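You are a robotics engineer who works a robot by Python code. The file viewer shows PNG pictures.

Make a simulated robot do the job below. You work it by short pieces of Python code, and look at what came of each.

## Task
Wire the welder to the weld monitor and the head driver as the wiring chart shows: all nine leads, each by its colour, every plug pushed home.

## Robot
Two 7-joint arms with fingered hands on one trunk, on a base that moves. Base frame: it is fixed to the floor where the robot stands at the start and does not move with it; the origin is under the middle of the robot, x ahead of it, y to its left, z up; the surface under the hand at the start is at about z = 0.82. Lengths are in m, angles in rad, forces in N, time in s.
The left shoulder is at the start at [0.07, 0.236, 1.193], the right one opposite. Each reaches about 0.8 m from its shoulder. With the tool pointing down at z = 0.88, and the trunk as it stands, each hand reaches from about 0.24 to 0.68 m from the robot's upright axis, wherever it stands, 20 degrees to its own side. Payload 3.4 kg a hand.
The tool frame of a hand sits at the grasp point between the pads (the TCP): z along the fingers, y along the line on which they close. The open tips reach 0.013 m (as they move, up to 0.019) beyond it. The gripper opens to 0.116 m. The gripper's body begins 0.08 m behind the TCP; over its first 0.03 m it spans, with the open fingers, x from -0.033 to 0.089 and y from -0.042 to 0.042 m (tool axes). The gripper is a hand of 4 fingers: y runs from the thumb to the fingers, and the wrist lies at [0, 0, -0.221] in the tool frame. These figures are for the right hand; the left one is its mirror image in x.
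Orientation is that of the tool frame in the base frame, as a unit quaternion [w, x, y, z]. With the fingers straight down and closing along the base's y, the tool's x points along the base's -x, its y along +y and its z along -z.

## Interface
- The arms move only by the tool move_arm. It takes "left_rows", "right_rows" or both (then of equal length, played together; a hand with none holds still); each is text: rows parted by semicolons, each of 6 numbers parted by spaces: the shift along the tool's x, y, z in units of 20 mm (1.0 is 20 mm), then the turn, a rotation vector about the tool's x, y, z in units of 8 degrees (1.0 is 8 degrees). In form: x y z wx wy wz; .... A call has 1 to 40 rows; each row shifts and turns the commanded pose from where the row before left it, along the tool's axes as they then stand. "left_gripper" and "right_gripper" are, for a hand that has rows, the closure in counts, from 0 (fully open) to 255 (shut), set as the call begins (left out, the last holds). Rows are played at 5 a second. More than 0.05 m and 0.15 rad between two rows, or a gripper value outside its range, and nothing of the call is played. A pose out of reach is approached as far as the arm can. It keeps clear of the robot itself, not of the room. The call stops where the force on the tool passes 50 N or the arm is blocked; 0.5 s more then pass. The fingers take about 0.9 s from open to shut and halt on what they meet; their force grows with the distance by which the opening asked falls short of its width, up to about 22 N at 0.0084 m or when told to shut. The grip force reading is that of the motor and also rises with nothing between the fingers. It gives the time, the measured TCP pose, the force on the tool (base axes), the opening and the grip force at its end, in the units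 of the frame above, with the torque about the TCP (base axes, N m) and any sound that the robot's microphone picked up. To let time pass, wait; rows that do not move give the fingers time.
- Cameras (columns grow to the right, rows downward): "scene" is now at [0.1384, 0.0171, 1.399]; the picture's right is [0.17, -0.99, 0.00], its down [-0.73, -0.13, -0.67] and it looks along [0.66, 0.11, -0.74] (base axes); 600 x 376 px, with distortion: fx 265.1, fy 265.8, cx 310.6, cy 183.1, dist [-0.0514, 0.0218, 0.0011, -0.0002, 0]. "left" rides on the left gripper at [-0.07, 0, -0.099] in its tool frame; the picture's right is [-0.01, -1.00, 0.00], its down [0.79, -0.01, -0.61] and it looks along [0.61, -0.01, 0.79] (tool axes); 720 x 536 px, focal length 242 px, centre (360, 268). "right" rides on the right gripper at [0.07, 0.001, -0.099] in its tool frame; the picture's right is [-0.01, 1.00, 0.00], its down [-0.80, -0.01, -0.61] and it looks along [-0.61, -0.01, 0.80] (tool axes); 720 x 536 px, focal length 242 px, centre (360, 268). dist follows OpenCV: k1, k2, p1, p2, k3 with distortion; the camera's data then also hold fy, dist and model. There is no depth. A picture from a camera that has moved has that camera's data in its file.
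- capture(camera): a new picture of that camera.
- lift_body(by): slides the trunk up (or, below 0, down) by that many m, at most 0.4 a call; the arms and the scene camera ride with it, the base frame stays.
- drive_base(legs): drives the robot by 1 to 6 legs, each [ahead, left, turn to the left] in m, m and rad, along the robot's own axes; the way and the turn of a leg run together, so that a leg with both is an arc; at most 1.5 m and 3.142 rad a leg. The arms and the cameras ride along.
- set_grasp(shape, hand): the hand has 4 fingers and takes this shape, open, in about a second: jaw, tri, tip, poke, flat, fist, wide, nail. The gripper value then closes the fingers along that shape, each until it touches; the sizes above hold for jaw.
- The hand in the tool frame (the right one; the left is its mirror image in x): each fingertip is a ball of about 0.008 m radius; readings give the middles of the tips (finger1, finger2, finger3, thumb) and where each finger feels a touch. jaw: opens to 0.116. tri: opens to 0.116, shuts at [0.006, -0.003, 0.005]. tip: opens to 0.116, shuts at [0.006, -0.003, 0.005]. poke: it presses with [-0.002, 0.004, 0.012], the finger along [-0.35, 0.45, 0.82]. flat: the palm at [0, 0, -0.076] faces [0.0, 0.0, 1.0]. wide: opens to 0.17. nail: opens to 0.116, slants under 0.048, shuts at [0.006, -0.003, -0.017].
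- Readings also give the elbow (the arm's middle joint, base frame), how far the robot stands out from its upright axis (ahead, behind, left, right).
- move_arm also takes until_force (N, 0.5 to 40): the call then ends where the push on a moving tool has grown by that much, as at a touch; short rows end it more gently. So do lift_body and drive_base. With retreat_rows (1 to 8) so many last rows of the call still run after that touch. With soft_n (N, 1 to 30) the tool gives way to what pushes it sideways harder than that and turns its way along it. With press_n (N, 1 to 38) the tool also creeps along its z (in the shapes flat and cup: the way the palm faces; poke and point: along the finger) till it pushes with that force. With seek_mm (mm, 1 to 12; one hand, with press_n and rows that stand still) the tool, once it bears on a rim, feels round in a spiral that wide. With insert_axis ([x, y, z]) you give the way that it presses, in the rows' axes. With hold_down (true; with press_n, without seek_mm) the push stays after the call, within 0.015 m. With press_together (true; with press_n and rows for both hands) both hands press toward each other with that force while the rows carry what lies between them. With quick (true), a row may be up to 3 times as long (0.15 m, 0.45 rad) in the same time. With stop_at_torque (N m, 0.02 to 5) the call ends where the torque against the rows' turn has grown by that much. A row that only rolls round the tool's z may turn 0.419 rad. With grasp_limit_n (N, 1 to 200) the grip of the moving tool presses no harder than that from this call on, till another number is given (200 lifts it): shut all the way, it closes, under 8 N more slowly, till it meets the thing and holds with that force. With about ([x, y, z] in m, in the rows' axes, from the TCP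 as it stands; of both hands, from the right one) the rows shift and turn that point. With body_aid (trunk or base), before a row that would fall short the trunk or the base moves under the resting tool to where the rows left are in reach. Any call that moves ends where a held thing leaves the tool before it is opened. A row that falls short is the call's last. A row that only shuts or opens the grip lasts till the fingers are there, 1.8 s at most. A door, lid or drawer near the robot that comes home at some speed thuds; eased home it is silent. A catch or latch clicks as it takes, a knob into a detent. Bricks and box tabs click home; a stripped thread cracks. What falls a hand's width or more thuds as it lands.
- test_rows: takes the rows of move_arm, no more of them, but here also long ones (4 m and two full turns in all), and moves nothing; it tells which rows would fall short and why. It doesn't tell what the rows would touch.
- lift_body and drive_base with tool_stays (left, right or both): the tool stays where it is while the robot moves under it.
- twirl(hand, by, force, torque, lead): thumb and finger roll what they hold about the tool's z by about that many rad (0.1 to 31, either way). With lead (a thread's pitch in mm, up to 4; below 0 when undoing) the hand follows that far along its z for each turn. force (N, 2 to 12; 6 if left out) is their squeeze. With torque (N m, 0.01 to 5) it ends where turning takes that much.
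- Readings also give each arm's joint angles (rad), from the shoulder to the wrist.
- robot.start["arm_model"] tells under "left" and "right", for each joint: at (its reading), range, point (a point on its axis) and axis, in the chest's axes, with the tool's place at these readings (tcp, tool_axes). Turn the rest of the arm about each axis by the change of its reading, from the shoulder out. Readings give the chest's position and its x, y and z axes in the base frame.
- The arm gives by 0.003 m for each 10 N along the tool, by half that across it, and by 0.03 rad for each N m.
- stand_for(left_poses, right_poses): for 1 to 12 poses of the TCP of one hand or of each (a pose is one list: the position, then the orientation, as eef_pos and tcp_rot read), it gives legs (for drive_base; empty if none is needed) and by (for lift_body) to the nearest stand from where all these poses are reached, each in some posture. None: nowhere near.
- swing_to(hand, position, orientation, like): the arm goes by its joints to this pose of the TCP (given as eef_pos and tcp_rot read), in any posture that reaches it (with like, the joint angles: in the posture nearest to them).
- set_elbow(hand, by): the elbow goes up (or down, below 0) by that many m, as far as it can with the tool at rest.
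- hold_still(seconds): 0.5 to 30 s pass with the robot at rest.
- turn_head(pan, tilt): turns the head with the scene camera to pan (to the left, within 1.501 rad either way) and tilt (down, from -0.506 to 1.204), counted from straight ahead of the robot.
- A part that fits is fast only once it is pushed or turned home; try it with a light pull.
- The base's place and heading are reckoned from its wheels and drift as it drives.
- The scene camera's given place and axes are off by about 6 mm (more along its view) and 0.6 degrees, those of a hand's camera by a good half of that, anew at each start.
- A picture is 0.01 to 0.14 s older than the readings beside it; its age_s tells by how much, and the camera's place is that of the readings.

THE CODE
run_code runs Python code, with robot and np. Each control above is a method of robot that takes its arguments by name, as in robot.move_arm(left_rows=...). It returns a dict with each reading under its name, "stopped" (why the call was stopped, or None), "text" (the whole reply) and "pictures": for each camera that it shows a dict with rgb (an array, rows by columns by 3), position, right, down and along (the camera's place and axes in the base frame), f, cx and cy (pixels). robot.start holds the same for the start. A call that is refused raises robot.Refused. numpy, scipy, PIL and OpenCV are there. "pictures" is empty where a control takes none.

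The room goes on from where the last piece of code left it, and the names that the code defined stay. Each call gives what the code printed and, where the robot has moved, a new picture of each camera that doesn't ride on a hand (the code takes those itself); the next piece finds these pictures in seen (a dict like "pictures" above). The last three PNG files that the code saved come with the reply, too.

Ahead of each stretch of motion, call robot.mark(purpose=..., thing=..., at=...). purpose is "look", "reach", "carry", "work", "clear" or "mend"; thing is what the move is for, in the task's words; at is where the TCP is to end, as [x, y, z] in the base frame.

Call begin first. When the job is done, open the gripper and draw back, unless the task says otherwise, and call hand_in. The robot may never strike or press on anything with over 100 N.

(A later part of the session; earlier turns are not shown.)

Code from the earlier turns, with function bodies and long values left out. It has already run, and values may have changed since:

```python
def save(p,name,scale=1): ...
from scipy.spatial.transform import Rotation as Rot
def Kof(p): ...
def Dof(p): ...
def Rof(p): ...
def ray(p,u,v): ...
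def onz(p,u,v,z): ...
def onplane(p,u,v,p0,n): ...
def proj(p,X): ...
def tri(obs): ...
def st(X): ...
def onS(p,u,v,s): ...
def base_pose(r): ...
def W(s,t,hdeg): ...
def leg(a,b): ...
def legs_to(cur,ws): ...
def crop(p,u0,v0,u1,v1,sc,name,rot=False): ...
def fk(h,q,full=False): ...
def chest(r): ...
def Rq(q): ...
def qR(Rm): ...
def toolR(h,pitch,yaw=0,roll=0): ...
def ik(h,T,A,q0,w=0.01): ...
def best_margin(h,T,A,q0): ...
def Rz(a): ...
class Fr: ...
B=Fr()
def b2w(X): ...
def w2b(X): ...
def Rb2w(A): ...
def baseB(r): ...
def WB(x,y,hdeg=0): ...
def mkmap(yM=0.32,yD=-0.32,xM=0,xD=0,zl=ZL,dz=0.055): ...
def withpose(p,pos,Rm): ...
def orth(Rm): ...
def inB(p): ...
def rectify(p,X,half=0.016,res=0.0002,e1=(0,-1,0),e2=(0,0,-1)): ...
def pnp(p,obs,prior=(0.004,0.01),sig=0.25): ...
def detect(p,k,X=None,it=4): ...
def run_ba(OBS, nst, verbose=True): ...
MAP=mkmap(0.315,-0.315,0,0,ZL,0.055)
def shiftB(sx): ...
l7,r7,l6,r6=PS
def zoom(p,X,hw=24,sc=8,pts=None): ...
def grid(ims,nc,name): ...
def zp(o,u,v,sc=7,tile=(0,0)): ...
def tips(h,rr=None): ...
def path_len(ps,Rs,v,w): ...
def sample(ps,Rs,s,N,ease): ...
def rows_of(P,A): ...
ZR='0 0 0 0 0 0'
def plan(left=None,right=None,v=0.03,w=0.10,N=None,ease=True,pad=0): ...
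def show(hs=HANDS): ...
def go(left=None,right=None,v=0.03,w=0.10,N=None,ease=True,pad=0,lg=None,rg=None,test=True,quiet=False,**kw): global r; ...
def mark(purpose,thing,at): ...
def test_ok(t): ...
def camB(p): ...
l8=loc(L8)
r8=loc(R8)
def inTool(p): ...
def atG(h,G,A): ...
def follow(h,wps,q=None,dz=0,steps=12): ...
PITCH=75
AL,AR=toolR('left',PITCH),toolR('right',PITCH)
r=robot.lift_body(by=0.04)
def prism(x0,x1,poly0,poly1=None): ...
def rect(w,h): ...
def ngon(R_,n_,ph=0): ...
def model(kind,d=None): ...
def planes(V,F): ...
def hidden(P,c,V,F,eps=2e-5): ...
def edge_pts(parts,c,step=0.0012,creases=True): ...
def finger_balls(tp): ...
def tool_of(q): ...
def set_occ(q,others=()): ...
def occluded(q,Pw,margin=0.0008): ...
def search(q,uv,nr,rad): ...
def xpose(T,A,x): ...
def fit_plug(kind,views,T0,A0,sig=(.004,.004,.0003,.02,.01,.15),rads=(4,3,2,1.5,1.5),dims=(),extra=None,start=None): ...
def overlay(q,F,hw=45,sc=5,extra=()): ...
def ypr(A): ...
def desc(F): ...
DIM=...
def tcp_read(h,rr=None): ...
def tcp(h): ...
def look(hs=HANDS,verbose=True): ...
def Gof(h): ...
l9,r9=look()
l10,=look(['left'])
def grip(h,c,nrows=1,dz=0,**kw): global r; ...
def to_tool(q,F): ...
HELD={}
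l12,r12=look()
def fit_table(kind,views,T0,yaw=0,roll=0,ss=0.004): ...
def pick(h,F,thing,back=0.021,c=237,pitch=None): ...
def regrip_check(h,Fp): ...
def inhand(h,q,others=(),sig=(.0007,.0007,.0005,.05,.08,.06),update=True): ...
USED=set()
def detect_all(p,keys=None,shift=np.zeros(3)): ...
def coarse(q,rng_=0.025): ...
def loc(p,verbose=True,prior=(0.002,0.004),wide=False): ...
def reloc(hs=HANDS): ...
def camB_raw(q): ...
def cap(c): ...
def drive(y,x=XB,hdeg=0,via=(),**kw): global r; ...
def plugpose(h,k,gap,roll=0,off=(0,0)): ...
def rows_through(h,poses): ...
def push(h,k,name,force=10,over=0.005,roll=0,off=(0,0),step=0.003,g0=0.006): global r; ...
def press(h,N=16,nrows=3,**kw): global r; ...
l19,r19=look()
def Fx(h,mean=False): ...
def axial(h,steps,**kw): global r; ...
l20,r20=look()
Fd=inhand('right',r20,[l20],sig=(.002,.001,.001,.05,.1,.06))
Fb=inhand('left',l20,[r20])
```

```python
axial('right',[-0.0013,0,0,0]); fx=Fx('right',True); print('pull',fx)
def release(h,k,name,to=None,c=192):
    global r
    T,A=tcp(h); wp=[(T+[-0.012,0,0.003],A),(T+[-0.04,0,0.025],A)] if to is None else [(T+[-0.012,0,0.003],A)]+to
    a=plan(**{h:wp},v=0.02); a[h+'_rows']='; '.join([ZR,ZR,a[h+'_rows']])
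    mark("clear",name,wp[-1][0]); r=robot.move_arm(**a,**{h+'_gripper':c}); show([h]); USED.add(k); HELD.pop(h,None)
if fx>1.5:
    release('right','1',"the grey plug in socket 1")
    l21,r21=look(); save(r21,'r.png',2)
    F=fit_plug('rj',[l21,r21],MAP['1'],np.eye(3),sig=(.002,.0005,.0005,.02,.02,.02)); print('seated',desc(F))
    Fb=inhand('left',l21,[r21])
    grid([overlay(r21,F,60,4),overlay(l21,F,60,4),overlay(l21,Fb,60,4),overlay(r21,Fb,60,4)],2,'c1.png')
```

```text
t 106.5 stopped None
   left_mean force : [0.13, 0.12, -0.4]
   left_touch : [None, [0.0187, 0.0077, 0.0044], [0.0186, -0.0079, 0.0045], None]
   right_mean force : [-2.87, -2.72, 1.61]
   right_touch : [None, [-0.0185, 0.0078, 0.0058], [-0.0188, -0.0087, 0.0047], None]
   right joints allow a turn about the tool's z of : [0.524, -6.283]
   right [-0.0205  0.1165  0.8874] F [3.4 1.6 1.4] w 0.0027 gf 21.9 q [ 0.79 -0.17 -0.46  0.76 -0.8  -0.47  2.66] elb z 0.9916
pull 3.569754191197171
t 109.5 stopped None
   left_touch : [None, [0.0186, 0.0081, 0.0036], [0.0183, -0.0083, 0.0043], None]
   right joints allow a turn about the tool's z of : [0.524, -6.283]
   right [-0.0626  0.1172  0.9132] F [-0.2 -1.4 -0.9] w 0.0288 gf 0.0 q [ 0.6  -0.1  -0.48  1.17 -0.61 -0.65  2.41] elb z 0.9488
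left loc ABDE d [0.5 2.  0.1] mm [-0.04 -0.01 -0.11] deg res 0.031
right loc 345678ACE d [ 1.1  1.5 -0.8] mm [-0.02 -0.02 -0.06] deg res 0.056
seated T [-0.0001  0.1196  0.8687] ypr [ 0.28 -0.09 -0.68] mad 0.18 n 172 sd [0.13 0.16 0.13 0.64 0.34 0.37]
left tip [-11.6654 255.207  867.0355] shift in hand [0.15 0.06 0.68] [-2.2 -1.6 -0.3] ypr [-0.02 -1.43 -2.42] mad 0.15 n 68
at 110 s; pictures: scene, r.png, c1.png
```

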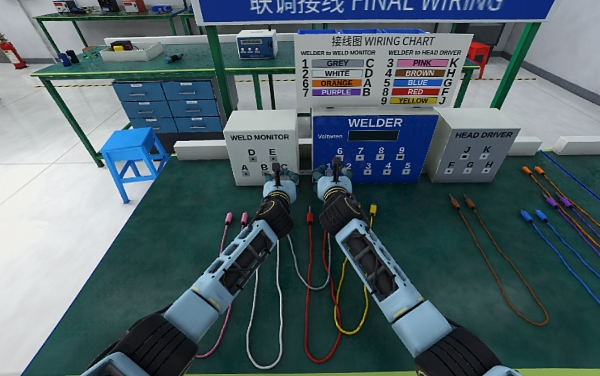

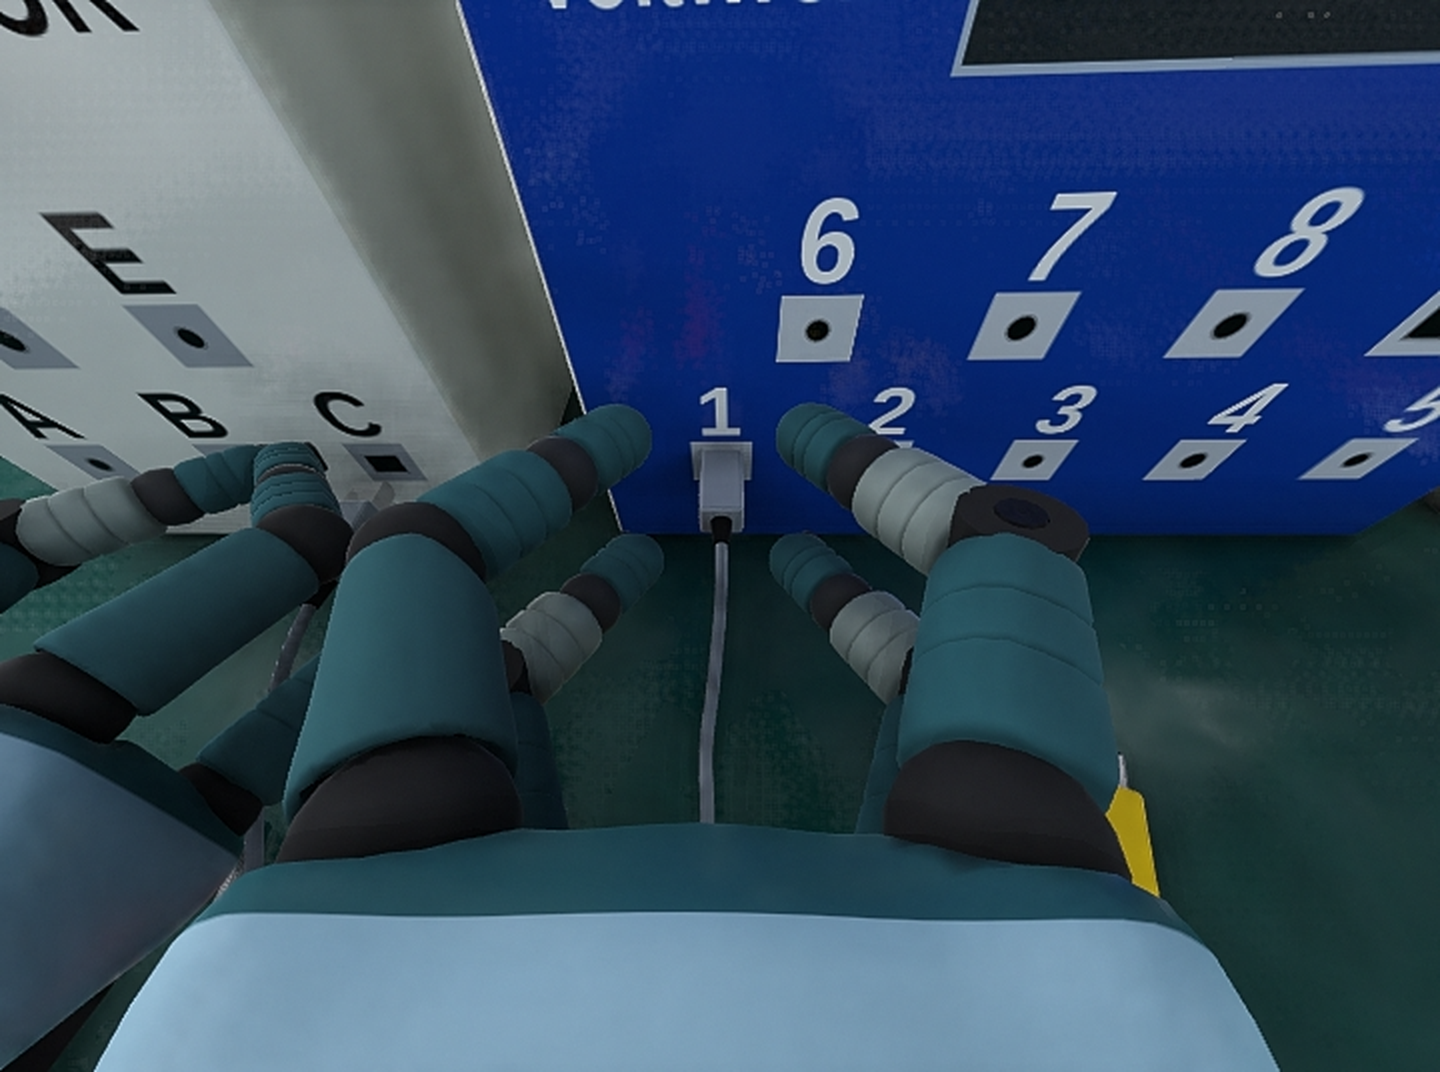

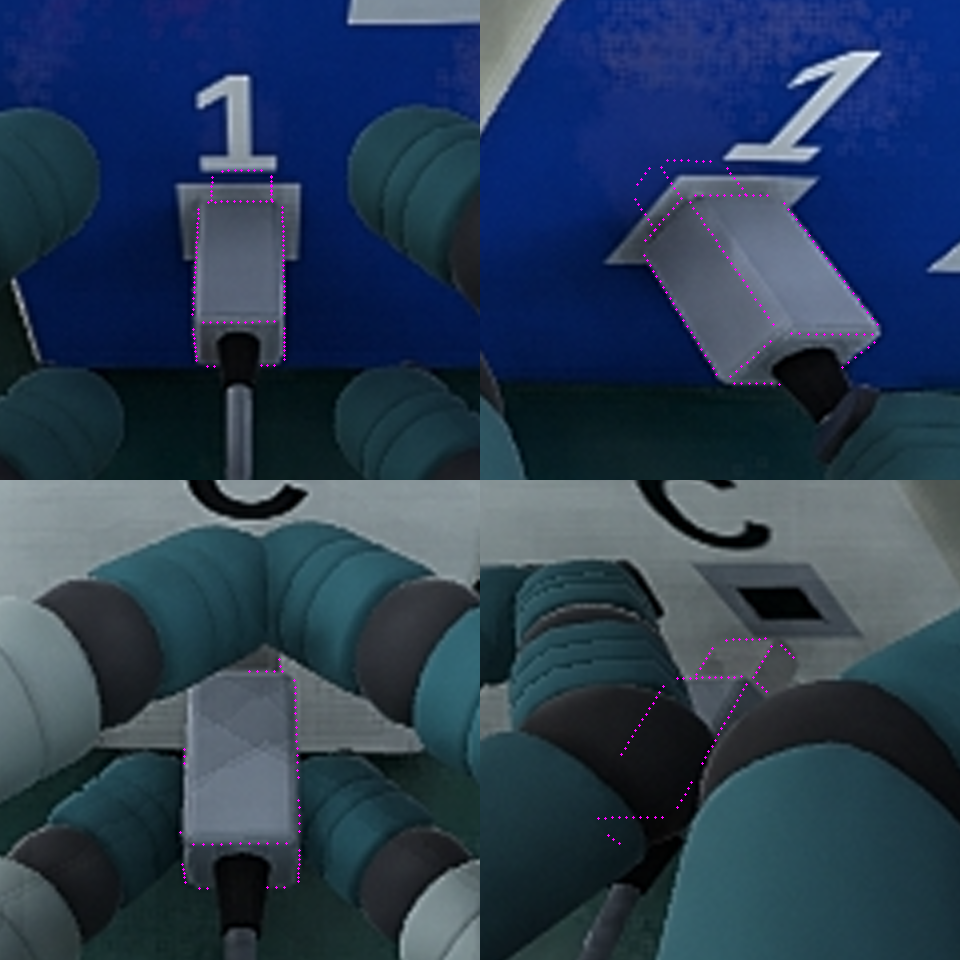

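```python
def finger_balls(tp):
    out=[]
    for t in tp:
        sg=np.sign(t[1]); pts=[t,t+[0,sg*0.0095,-0.017],np.array([t[0],t[1]+sg*0.024,-0.036]),np.array([t[0],sg*0.025,-0.078])]; rs=[.0075,.0088,.0125,.012]
        for i in range(3):
            for u in np.linspace(0,1,7): out.append([*(pts[i]*(1-u)+pts[i+1]*u),rs[i]*(1-u)+rs[i+1]*u])
    return np.array(out)
def slide(h,k,name,roll=0,off=(0,0),force=8,short=0.003):
    global r
    tl=DIM[HELD[h]['kind']]['tl']; gaps=[0.005,0.002,-0.001]+list(np.linspace(-0.001,-tl+short,int(np.ceil((tl-short-0.001)/0.004))+1)[1:])
    poses=[plugpose(h,k,g,roll,off) for g in gaps]
    T,A=tcp(h); mid=(0.25*T+0.75*poses[0][0]); mid[0]=0.5*(T[0]+poses[0][0][0])
    rows=rows_through(h,[(mid,poses[0][1])]+poses)
    mark("work",name,plugpose(h,k,-tl,roll,off)[0])
    x0=tcp_read(h)[0][0]; want=poses[-1][0][0]-T[0]
    r=robot.move_arm(**{h+'_rows':'; '.join(rows)},until_force=force); show([h])
    lag=want-(tcp_read(h)[0][0]-x0); print('   short of the aim by %.1f mm'%(lag*1000))
    return lag
def home(h,dist=0.0105):
    n_=int(np.ceil(dist/0.0027)); axial(h,[dist/n_]*n_+[0],until_force=24); return r.get('heard')
def pulltest(h,target=3.0,k=2.3):
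    d=(target-Fx(h))/k/1000
    n_=max(1,int(np.ceil(d/0.003))); axial(h,[-d/n_]*n_+[0,0]); fx=Fx(h,True); print('   pull %.1f N after %.1f mm'%(fx,d*1000)); return fx
lag=slide('left','C',"the grey plug in socket C")
if r['stopped'] is None:
    hd=home('left'); print('heard',hd)
l22,r22=look(); Fb=inhand('left',l22,[r22],sig=(.002,.001,.001,.05,.1,.06)); print(Fb['T'])
grid([overlay(l22,Fb,60,4),overlay(r22,Fb,60,4)],2,'c1.png')
```

```text
t 112.0 stopped None
   left_touch : [None, [0.0193, 0.0073, 0.0042], [0.0189, -0.0083, 0.0031], None]
   left joints allow a turn about the tool's z of : [6.283, -0.698]
   left [-0.0252  0.2531  0.8888] F [-5.9  0.1  0.1] w 0.0128 gf 22.1 q [ 0.79 -0.02 -0.63  0.88 -0.57 -0.57  2.63] elb z 0.981
   short of the aim by 1.9 mm
t 113.2 stopped None
   left_touch : [None, [0.0195, 0.008, 0.0037], [0.0189, -0.0086, 0.0043], None]
   left joints allow a turn about the tool's z of : [6.283, -0.698]
   heard : snap
   left [-0.0193  0.2522  0.8887] F [-15.6   1.8   1.4] w 0.0125 gf 22.6 q [ 0.83 -0.04 -0.62  0.78 -0.59 -0.54  2.65] elb z 0.9921
heard snap
left loc 2ADE d [ 1.6  1.3 -0.7] mm [-0.01 -0.11 -0.09] deg res 0.038
right loc 45678E d [ 2.2  0.9 -0.6] mm [-0.04  0.21  0.14] deg res 0.017
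left tip [ 12.6407 254.7162 867.8091] shift in hand [-0.57  0.21  0.63] [-0.6 -1.9 -0.7] ypr [-0.29  0.25  1.02] mad 0.14 n 60
[0.001  0.2548 0.8679]
at 114 s; pictures: scene, c1.png
```

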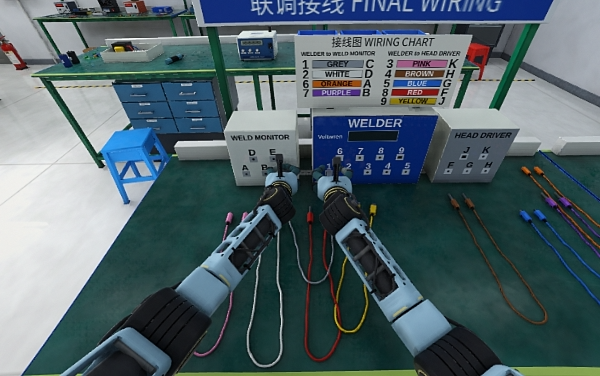

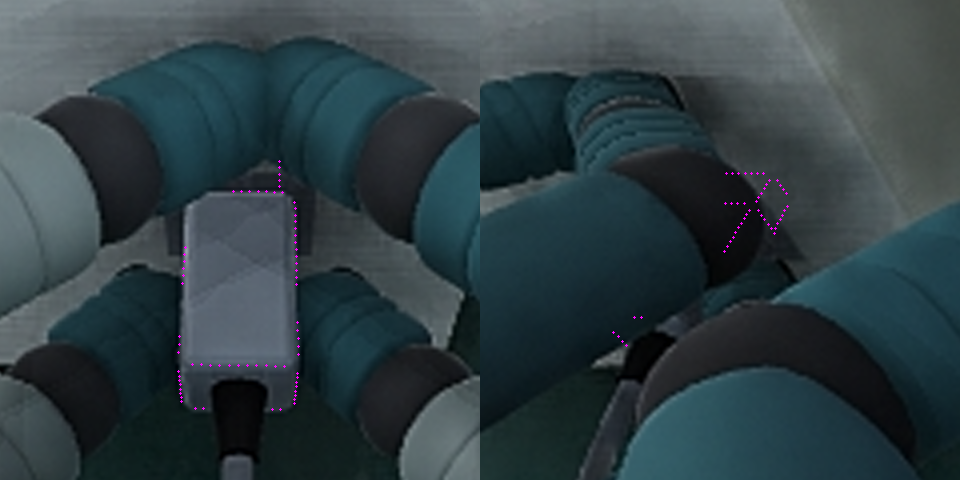

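```python
fx=pulltest('left')
def release2(h,k,name,to,other=None,c=192):
    global r
    T,A=tcp(h); o='left' if h=='right' else 'right'; kw={h:[(T+[-0.012,0,0.003],A)]+to}
    if other is not None: kw[o]=other
    a=plan(**kw,v=0.025)
    for key in a: a[key]='; '.join([ZR,ZR,a[key]])
    t=robot.test_rows(**a)
    if not test_ok(t): print(t['text']); raise RuntimeError('short')
    mark("clear",name,to[-1][0]); r=robot.move_arm(**a,**{h+'_gripper':c}); show(); USED.add(k); HELD.pop(h,None)
if fx>1.2:
    release2('left','C',"the grey plug in socket C",[atG('left',[-0.07,0.252,0.90],AL),atG('left',[-0.19,0.225,0.93],AL)],[atG('right',[-0.19,0.07,0.93],AR)])
    l23,r23=look(); save(l23,'l.png',2); save(r23,'r.png',2)
    for k in '1C': print(k,desc(fit_plug('rj',[l23,r23],MAP[k],np.eye(3),sig=(.002,.0005,.0005,.02,.02,.02))))
```

```text
t 117.7 stopped None
   left_mean force : [-1.05, -0.99, 0.6]
   left_touch : [None, [0.0196, 0.0084, 0.0046], [0.0189, -0.008, 0.0037], None]
   right_mean force : [-0.03, 0.11, -0.26]
   left joints allow a turn about the tool's z of : [6.283, -0.698]
   left [-0.0193  0.2534  0.8893] F [ 3.  -0.8 -0.5] w 0.0127 gf 21.8 q [ 0.8  -0.03 -0.62  0.85 -0.59 -0.56  2.64] elb z 0.9877
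   pull 1.3 N after 8.1 mm
t 121.8 stopped None
   left joints allow a turn about the tool's z of : [6.283, -0.873]
   right joints allow a turn about the tool's z of : [0.698, -6.283]
   left [-0.1924  0.2224  0.95  ] F [ 0.6  0.1 -0.1] w 0.0284 gf 0.0 q [ 0.35  0.16 -0.73  1.86 -0.58 -1.06  2.46] elb z 0.9076
   right [-0.1904  0.07    0.9511] F [ 0.4 -0.4 -0.4] w 0.0288 gf 0.1 q [ 0.21  0.12 -0.52  1.94 -0.51 -0.94  2.24] elb z 0.8945
left loc 23456789ABDE d [1.1 1.3 0.1] mm [-0.04 -0.03  0.03] deg res 0.036
right loc 23456789ABDEFG d [ 0.5  0.8 -0.3] mm [ 0.06 -0.02  0.02] deg res 0.031
1 T [0.0057 0.1203 0.869 ] ypr [0.77 0.01 0.16] mad 0.35 n 208 sd [0.45 0.18 0.24 0.82 0.62 0.5 ]
C T [0.     0.2551 0.8688] ypr [ 0.51 -0.14  0.54] mad 0.29 n 219 sd [0.39 0.2  0.24 0.77 0.46 0.56]
at 122 s; pictures: scene, l.png, r.png
```

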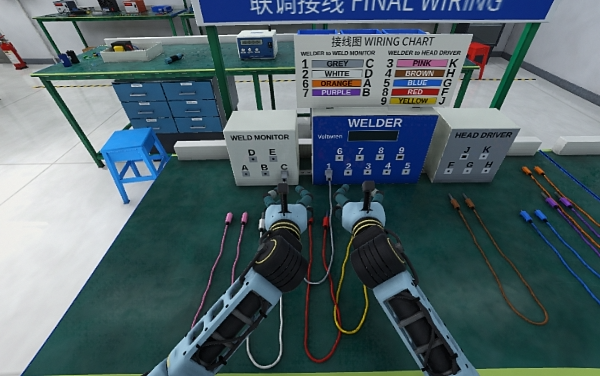

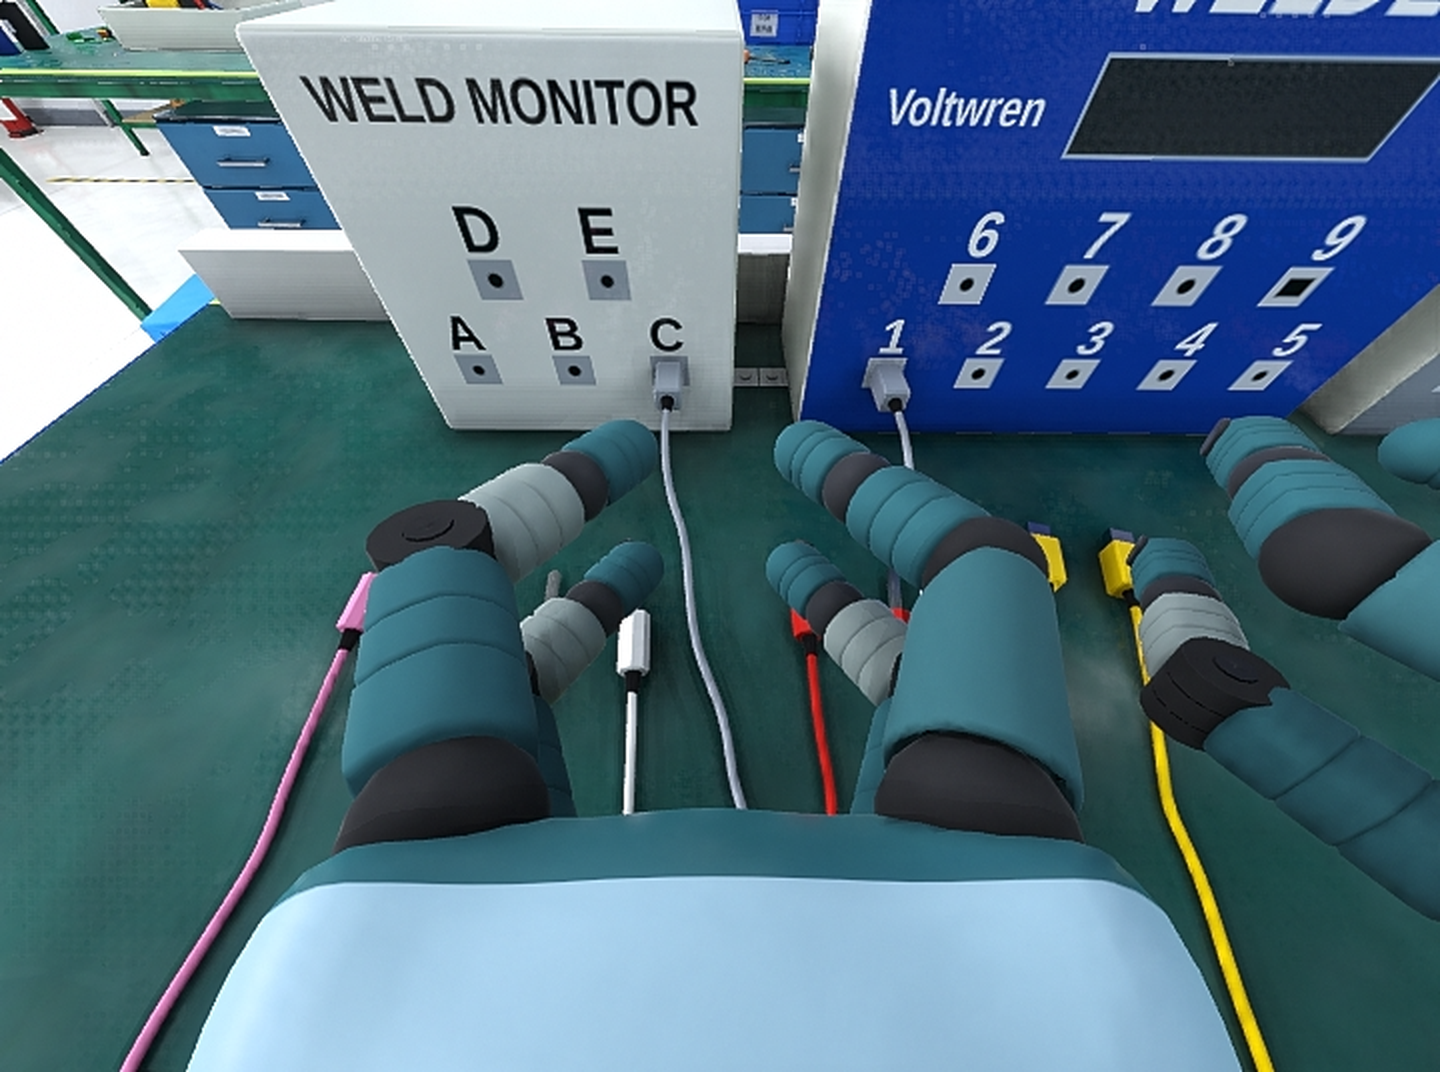

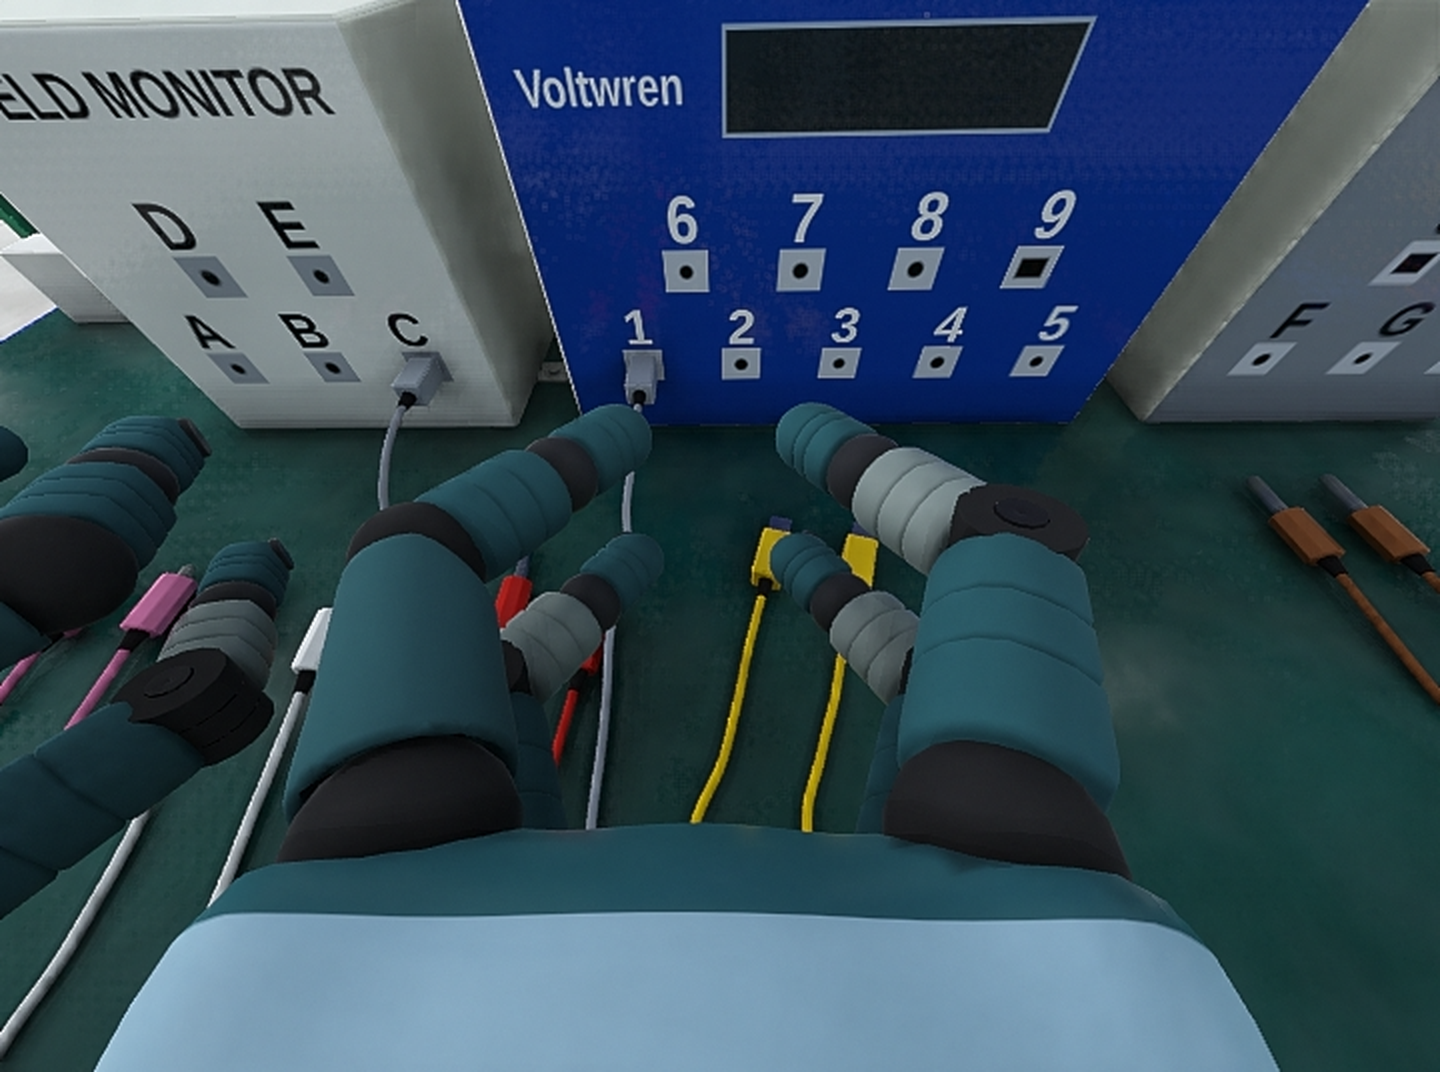

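```python
def seated(k,views):
    kind='rj' if k in '19CJ' else ('jack' if k in '2478BDFH' else 'dc'); d=dict(DIM[kind]); DIM[kind]['tl']=0.0003
    try: F=fit_plug(kind,views,MAP[k],np.eye(3),sig=(.002,.0004,.0004,.02 if kind=='rj' else .4,.02,.02),rads=(3,2,1.5,1.5))
    finally: DIM[kind]=d
    print('seated',k,'gap %.1f mm'%(-F['T'][0]*1000),desc(F)); return F
seated('1',[l23,r23]);seated('C',[l23,r23])
FbL=fit_table('jack',[l9,l8,r8,r7,l7],[-0.0865,-0.2478],1.4); FbR=fit_table('jack',[l9,l8,r8,r9,r7],[-0.0863,-0.2914],1.4); print(desc(FbL),desc(FbR))
def pregrasp(h,F,back=0.021,up=0.025,pitch=None):
    A=toolR(h,pitch or PITCH,ypr(F['A'])[0]); G=F['T']-F['A'][:,0]*(back+0.005)+[0,0,up]; return atG(h,G,A)
mark("reach","the brown lead's left plug",pregrasp('left',FbL)[0])
drive(-0.255); reloc()
go([pregrasp('left',FbL)],[atG('right',[-0.15,-0.40,0.89],AR)],v=0.025)
l24,r24=look(); FbL=fit_table('jack',[l24],FbL['T'],1.4); print(desc(FbL))
save(l24,'l.png',1.5); grid([overlay(l24,FbL,60,5)],1,'c1.png')
```

```text
seated 1 gap -6.3 mm T [0.0063 0.1202 0.869 ] ypr [ 0.56 -0.17  0.19] mad 0.27 n 177 sd [0.42 0.22 0.26 0.82 0.71 0.6 ]
seated C gap -0.1 mm T [0.0001 0.2551 0.8688] ypr [ 0.23 -0.4   0.46] mad 0.25 n 189 sd [0.38 0.2  0.24 0.77 0.51 0.58]
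T [-0.0873 -0.2472  0.8266] ypr [ 1.31 -0.25  0.75] mad 0.25 n 732 sd [0.11 0.05 0.08 0.7  0.16 0.15] T [-0.0864 -0.2914  0.8266] ypr [ 1.34 -0.15  0.91] mad 0.18 n 689 sd [0.11 0.05 0.07 0.75 0.15 0.14]
drive None [-0.7897 -0.2612  0.3216] {}
left loc 23456789FGHJK d [-0.1 -5.5  0.3] mm [-0.01 -0.06 -0.4 ] deg res 0.045
right loc 234589FGHJK d [-0.6 -6.7 -0.8] mm [-0.08 -0.05 -0.39] deg res 0.033
B shift [ 1.5305 -7.8833] -0.38 base [-0.79   -0.2638 -0.0634]
t 127.0 stopped None
   left joints allow a turn about the tool's z of : [6.283, -0.175]
   right joints allow a turn about the tool's z of : [0.873, -6.283]
   left [-0.1113 -0.2502  0.8719] F [-0.4 -1.3  0.4] w 0.0284 gf 0.0 q [ 0.54 -0.06 -0.75  1.19 -0.81 -0.8   2.78] elb z 0.9377
   right [-0.1509 -0.4004  0.9074] F [ 0.6 -0.2 -0.3] w 0.0288 gf 0.1 q [ 0.23  0.18 -0.44  1.75 -0.46 -0.74  2.29] elb z 0.9009
left loc 3459FGHJK d [0.7 1.5 0.2] mm [ 0.04  0.02 -0.01] deg res 0.092
right loc 5FGHJK d [ 0.6 -0.2 -0.2] mm [-0.09 -0.01 -0.12] deg res 0.024
T [-0.0873 -0.2473  0.8265] ypr [ 1.4  -0.03  0.3 ] mad 0.13 n 109 sd [0.23 0.06 0.19 1.1  0.21 0.18]
at 127 s; pictures: scene, l.png, c1.png
```

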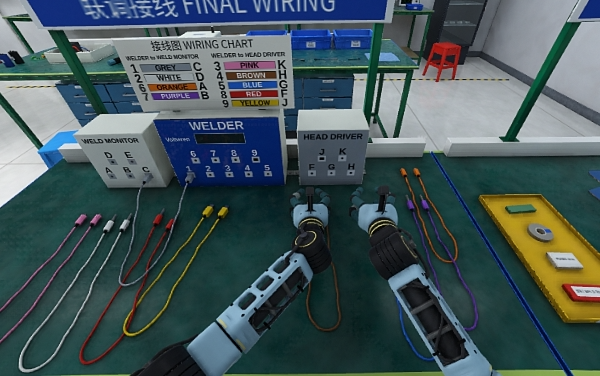

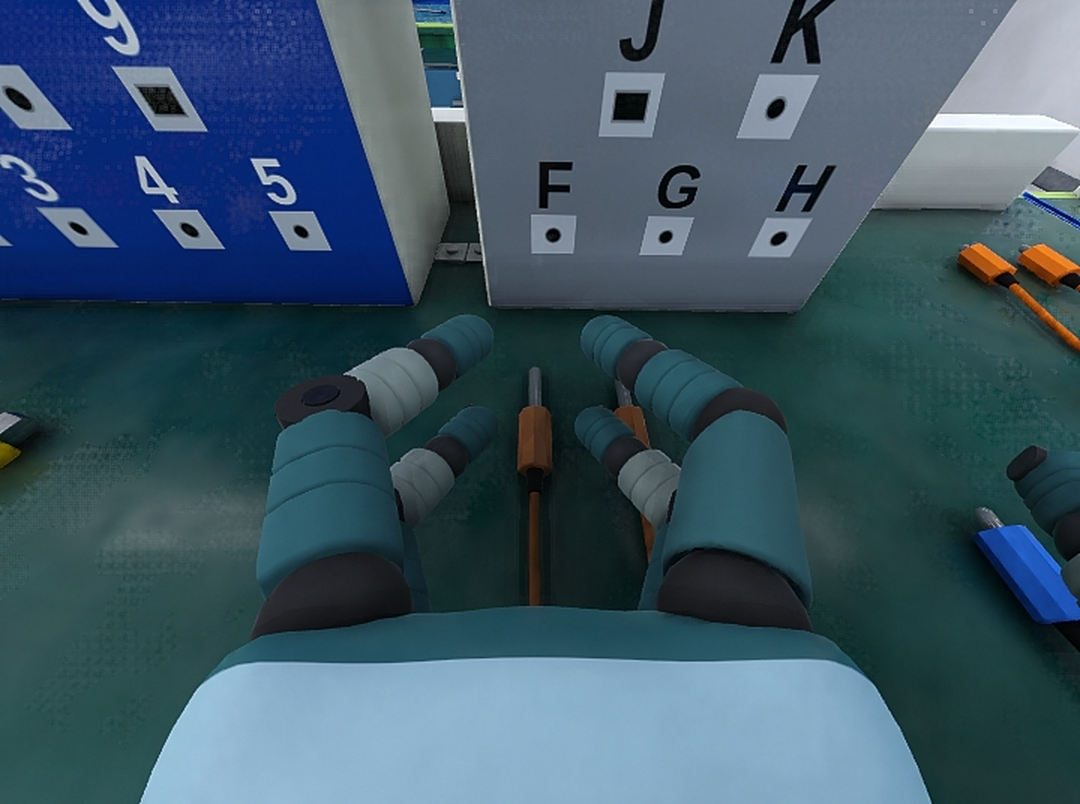

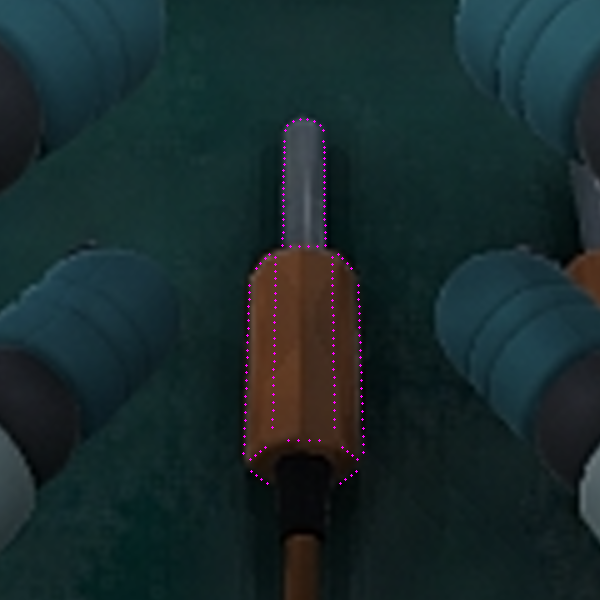

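```python
l25,F=pick('left',FbL,"the brown lead's left plug",c=255)
save(l25,'l.png',1.5); grid([overlay(l25,F,55,8)],1,'c1.png')
```

```text
t 128.7 stopped None
   left_touch : [None, [0.0256, 0.022, 0.007], None, None]
   left joints allow a turn about the tool's z of : [6.283, -0.175]
   left [-0.1092 -0.248   0.8463] F [ 0.5 -0.5  0.4] w 0.0284 gf 0.1 q [ 0.55 -0.08 -0.75  1.09 -0.9  -0.75  2.89] elb z 0.938
left loc 45FGH d [0.6 0.1 0.7] mm [-0.05 -0.04 -0.02] deg res 0.023
grip point in plug frame [-20.9981   0.7468   0.411 ] T [-0.0872 -0.2475  0.8264] ypr [1.45 0.   1.32] mad 0.26 n 122 sd [0.22 0.05 0.19 1.05 0.2  0.17]
t 130.3 stopped None
   left_mean force : [-0.34, 0.16, 0.37]
   left_touch : [None, [0.0187, 0.007, 0.0045], [0.0197, -0.0069, 0.0042], None]
   right_mean force : [0.27, 0.16, -0.14]
   left joints allow a turn about the tool's z of : [6.283, -0.175]
   left [-0.1093 -0.248   0.8461] F [ 0.6 -0.4  0.9] w 0.0033 gf 22.6 q [ 0.55 -0.08 -0.75  1.08 -0.9  -0.75  2.89] elb z 0.938
   tips [[-0.0189, 0.0054, 0.0025], [0.0187, 0.0125, 0.0043], [0.0184, -0.0116, 0.0043], [-0.0194, -0.0053, 0.0033]]
left loc 45FGH d [ 0.6 -0.   0.7] mm [-0.04 -0.04 -0.02] deg res 0.018
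T [-0.0878 -0.2465  0.8265] ypr [ 1.34 -0.13 19.21] mad 0.21 n 51 sd [0.42 0.09 0.38 1.86 0.93 0.56]
in tool [13.7511  0.3554 24.8854]
at 130 s; pictures: scene, l.png, c1.png
```

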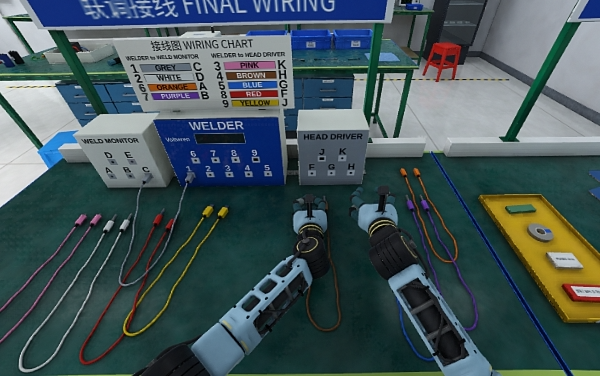

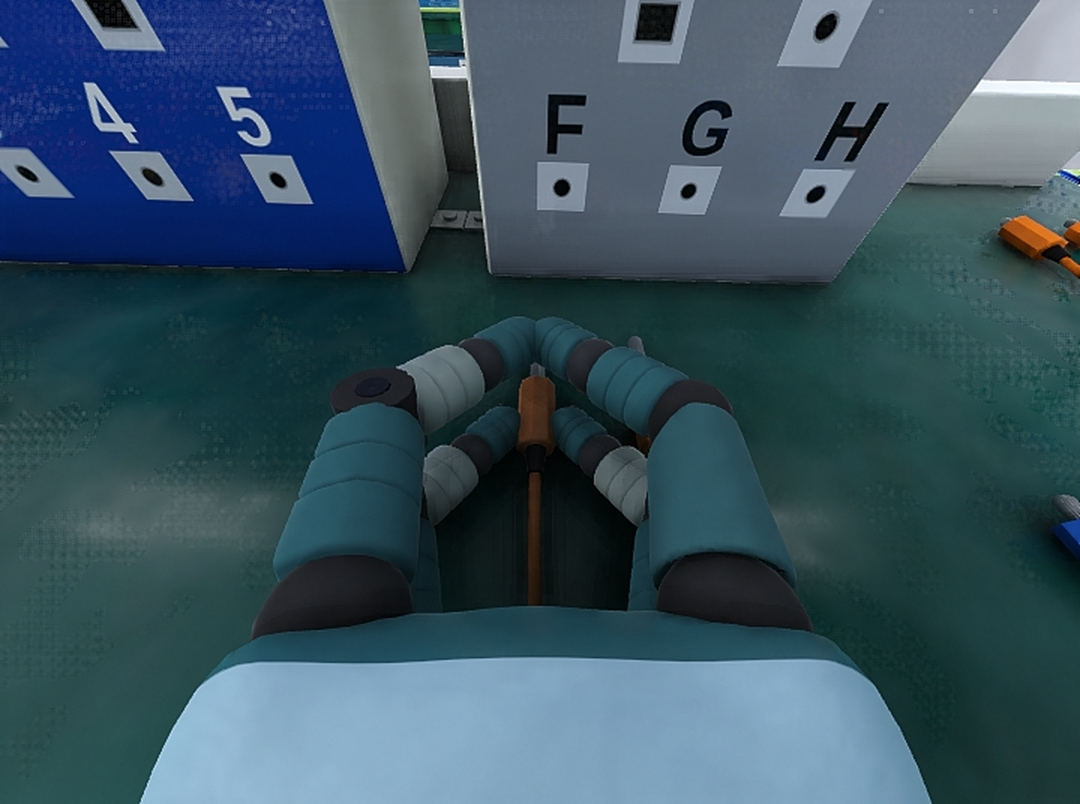

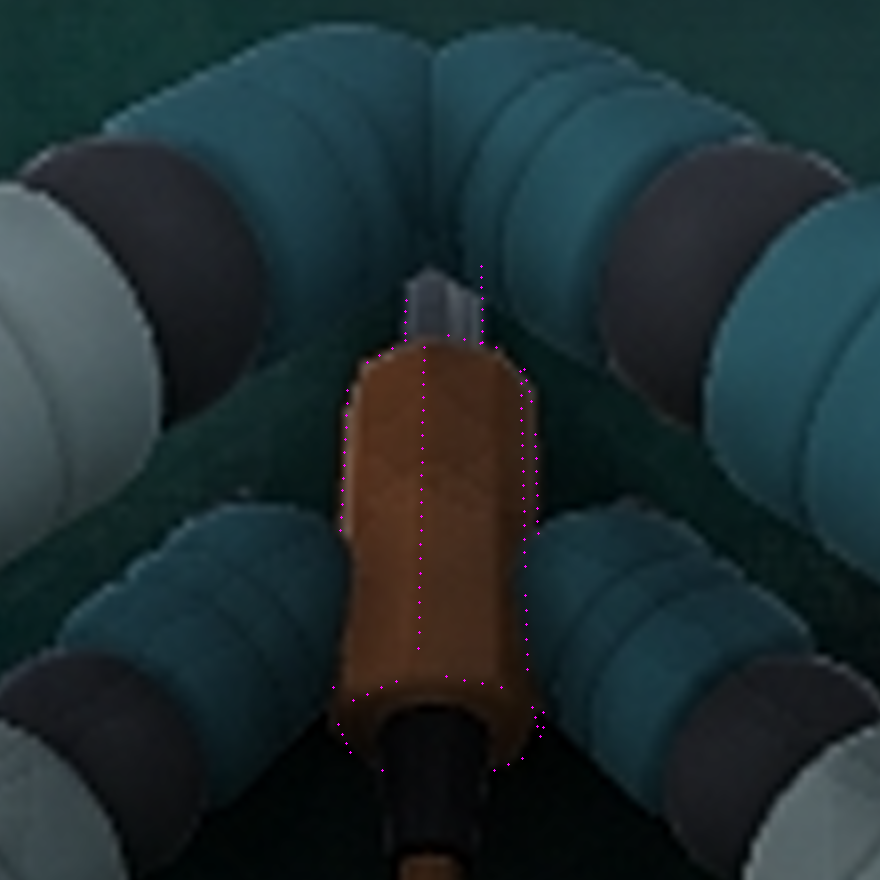

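```python
NG=[8,True]
def model(kind,d=None):
    d=d or DIM[kind]
    if kind=='rj': return [(*prism(-d['L'],0,rect(d['w'],d['h'])),True),(*prism(0,d['tl'],rect(d['tw'],d['th'])),True)]
    return [(*prism(-d['L'],0,ngon(d['R'],NG[0])),NG[1]),(*prism(0,d['tl'],ngon(d['tr'],16)),False)]
for ng,cr,ro in [(8,True,0),(8,True,22.5),(10,True,0),(10,True,18),(12,True,0),(16,False,0)]:
    NG[:]=[ng,cr]
    F_=fit_plug('jack',[l24,l9,l8,r8,r7,r12,l12],np.array([-0.0873,-0.2473,0.8268]),Rot.from_euler('ZYX',[1.4,0,ro],degrees=True).as_matrix(),sig=(.004,.004,.002,.1,.01,.15),dims=('L','R','tl','tr'))
    print(ng,ro,desc(F_),{k:round(v*1000,2) for k,v in F_['dims'].items()})
grid([zoom(q,np.array([-0.1,-0.2473,0.8268]),45,5)[0] for q in (l24,l10,r12)]+[zoom(q,np.array([-0.155,-0.4282,0.8268]),45,5)[0] for q in (l24,l8,r7)],3,'c1.png')
```

```text
8 0 T [-0.0877 -0.2472  0.8267] ypr [ 1.32 -0.27 -3.82] mad 0.16 n 842 sd [0.15 0.04 0.07 0.74 0.2  0.11] {'L': np.float64(29.95), 'R': np.float64(7.6), 'tl': np.float64(27.89), 'tr': np.float64(3.04)}
8 22.5 T [-0.0877 -0.2472  0.8267] ypr [ 1.41 -0.35 35.17] mad 0.24 n 838 sd [0.13 0.06 0.06 0.82 0.17 0.18] {'L': np.float64(30.03), 'R': np.float64(7.75), 'tl': np.float64(27.93), 'tr': np.float64(3.04)}
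10 0 T [-0.0878 -0.2472  0.8268] ypr [ 1.33 -0.13 -3.46] mad 0.23 n 872 sd [0.18 0.04 0.07 0.94 0.21 0.11] {'L': np.float64(29.86), 'R': np.float64(7.59), 'tl': np.float64(28.04), 'tr': np.float64(3.03)}
10 18 T [-0.0877 -0.2473  0.8266] ypr [ 1.56 -0.61 16.46] mad 0.23 n 837 sd [0.19 0.05 0.06 0.88 0.19 0.17] {'L': np.float64(29.87), 'R': np.float64(7.73), 'tl': np.float64(27.88), 'tr': np.float64(3.05)}
12 0 T [-0.0879 -0.2472  0.8266] ypr [ 1.46 -0.49  1.88] mad 0.30 n 1143 sd [0.11 0.04 0.07 0.89 0.2  0.12] {'L': np.float64(29.7), 'R': np.float64(7.65), 'tl': np.float64(28.12), 'tr': np.float64(3.04)}
16 0 T [-0.0879 -0.2472  0.8267] ypr [ 1.39 -0.18  1.53] mad 0.12 n 691 sd [0.11 0.04 0.07 2.02 0.21 0.12] {'L': np.float64(28.84), 'R': np.float64(7.47), 'tl': np.float64(28.15), 'tr': np.float64(3.05)}
at 130 s; pictures: c1.png
```

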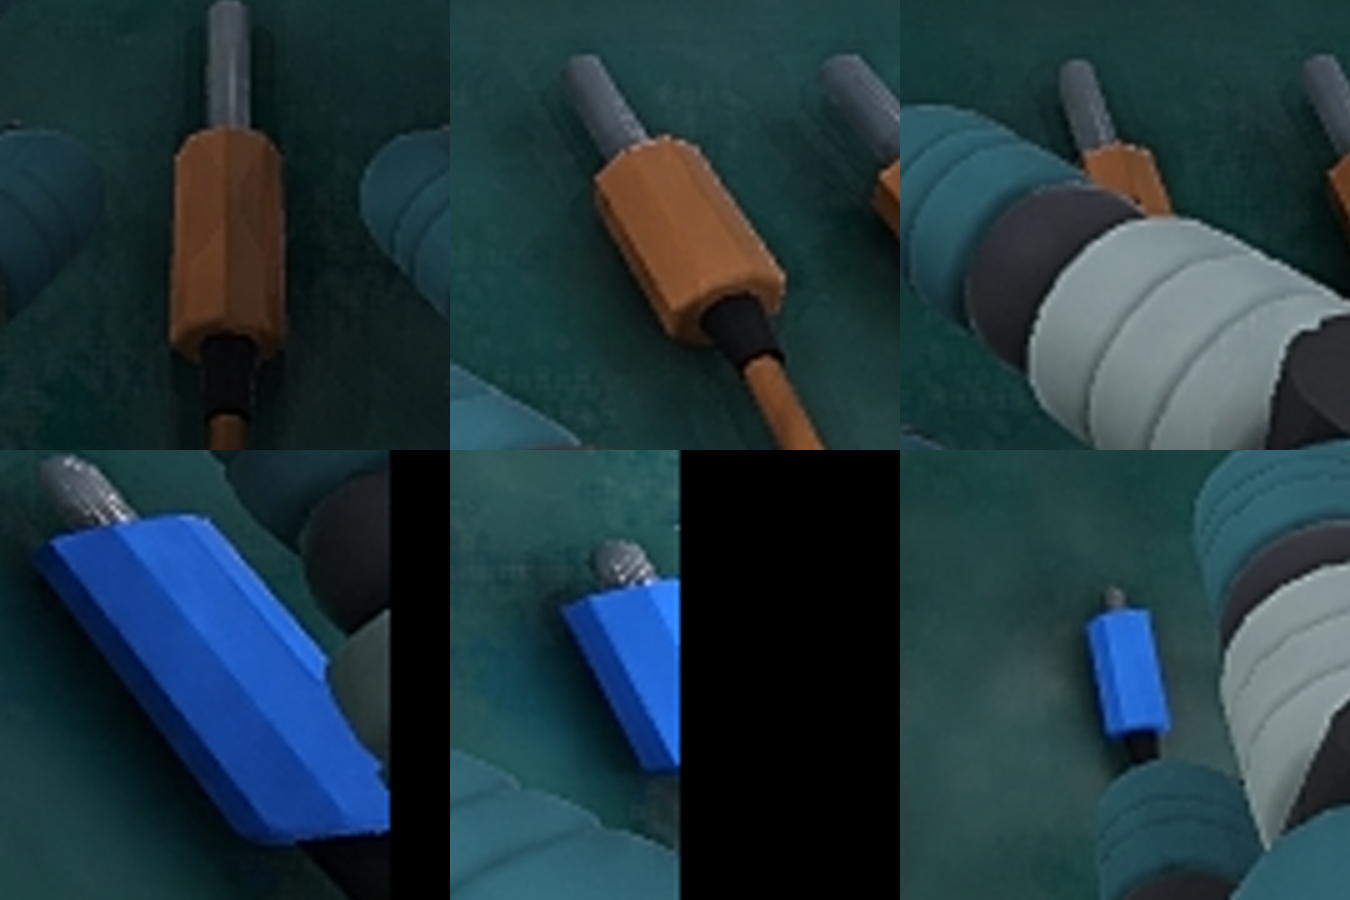

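```python
NG[:]=[8,True]; DIM['jack']=dict(L=.0299,R=.0076,tl=.0279,tr=.00305); ZT=0.8267
F_=fit_plug('dc',[l24,l8,r7,l7,r6],np.array([-0.1395,-0.4282,0.8267]),Rot.from_euler('ZYX',[2.6,0,0],degrees=True).as_matrix(),sig=(.004,.004,.002,.1,.01,.15),dims=('L','R','tl','tr')); print(desc(F_),{k:round(v*1000,2) for k,v in F_['dims'].items()})
FblL=F_
def setref(h,q,Fp):
    Fq=fit_plug(Fp['kind'],[q],Fp['T'],Fp['A'],sig=(.002,.003,.00025,.2 if Fp['kind']!='rj' else .03,.008,.1)); print('ref',desc(Fq))
    HELD[h]=dict(kind=Fp['kind'],ref=to_tool(q,Fq),cur=to_tool(q,Fq),q0=q,F0=Fq); print('in tool',HELD[h]['ref'][0]*1000); return Fq
Fp=fit_table('jack',[l24],FbL['T'],1.4); F=setref('left',l25,Fp)
FbR=fit_table('jack',[l9,l8,r8,r9,r7],[-0.0868,-0.2914],1.4)
G0=Gof('left'); mark("reach","the brown lead's right plug",pregrasp('right',FbR)[0])
go([atG('left',G0+[-0.004,0.004,0.025],AL),atG('left',[-0.125,-0.145,0.875],AL)],[atG('right',[-0.135,-0.39,0.885],AR),atG('right',[-0.12,-0.315,0.865],AR),pregrasp('right',FbR)],v=0.02)
l26,r26=look(); FbR=fit_table('jack',[r26],FbR['T'],1.4); print(desc(FbR))
Fa=inhand('left',l26,update=False); Fb=inhand('left',l26,[r26])
grid([overlay(l25,F,60,4),overlay(r26,FbR,60,4),overlay(l26,Fb,60,4),overlay(r26,Fb,80,3)],2,'c1.png'); save(r26,'r.png',1.5)
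```

```text
T [-0.1399 -0.4278  0.8266] ypr [ 2.93 -0.18 -2.92] mad 0.20 n 549 sd [0.12 0.2  0.15 0.55 0.41 0.5 ] {'L': np.float64(29.78), 'R': np.float64(7.54), 'tl': np.float64(9.11), 'tr': np.float64(1.26)}
ref T [-0.0884 -0.2463  0.8267] ypr [  0.68  -0.12 -12.07] mad 0.16 n 47 sd [0.34 0.09 0.24 1.85 0.44 0.54]
in tool [13.761   0.5441 24.2635]
t 133.2 stopped None
   left_touch : [None, [0.0189, 0.0069, 0.0041], [0.0196, -0.0071, 0.0047], None]
   left joints allow a turn about the tool's z of : [6.283, -0.873]
   right joints allow a turn about the tool's z of : [0.175, -6.283]
   left [-0.1253 -0.1446  0.895 ] F [-0.9  0.7 -0.6] w 0.0033 gf 22.5 q [ 0.42  0.24 -0.64  1.58 -0.52 -0.79  2.55] elb z 0.9207
   right [-0.1108 -0.2942  0.8706] F [ 0.6 -0.3  0.2] w 0.0288 gf 0.2 q [ 0.4  -0.13 -0.5   1.28 -0.83 -0.63  2.52] elb z 0.9222
left loc 2345789FGHJK d [0.5 0.5 0.5] mm [-0.05 -0.01 -0.01] deg res 0.059
right loc 45FGHJK d [ 0.4  0.2 -0.6] mm [-0.04  0.19 -0.09] deg res 0.039
T [-0.0865 -0.2916  0.8267] ypr [ 1.29 -0.03 -0.25] mad 0.15 n 113 sd [0.25 0.05 0.19 0.97 0.22 0.17]
left tip [ -77.692  -144.1865  875.9132] shift in hand [0.02 0.12 0.19] [-0.2 -0.7  0.5] ypr [ -0.11  -0.33 -12.22] mad 0.20 n 65
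left tip [ -77.2251 -144.7753  875.3487] shift in hand [ 0.5   0.13 -0.38] [ 2.1 -0.5 -0.5] ypr [ -1.09  -0.31 -10.  ] mad 0.21 n 126
at 133 s; pictures: scene, c1.png, r.png
```

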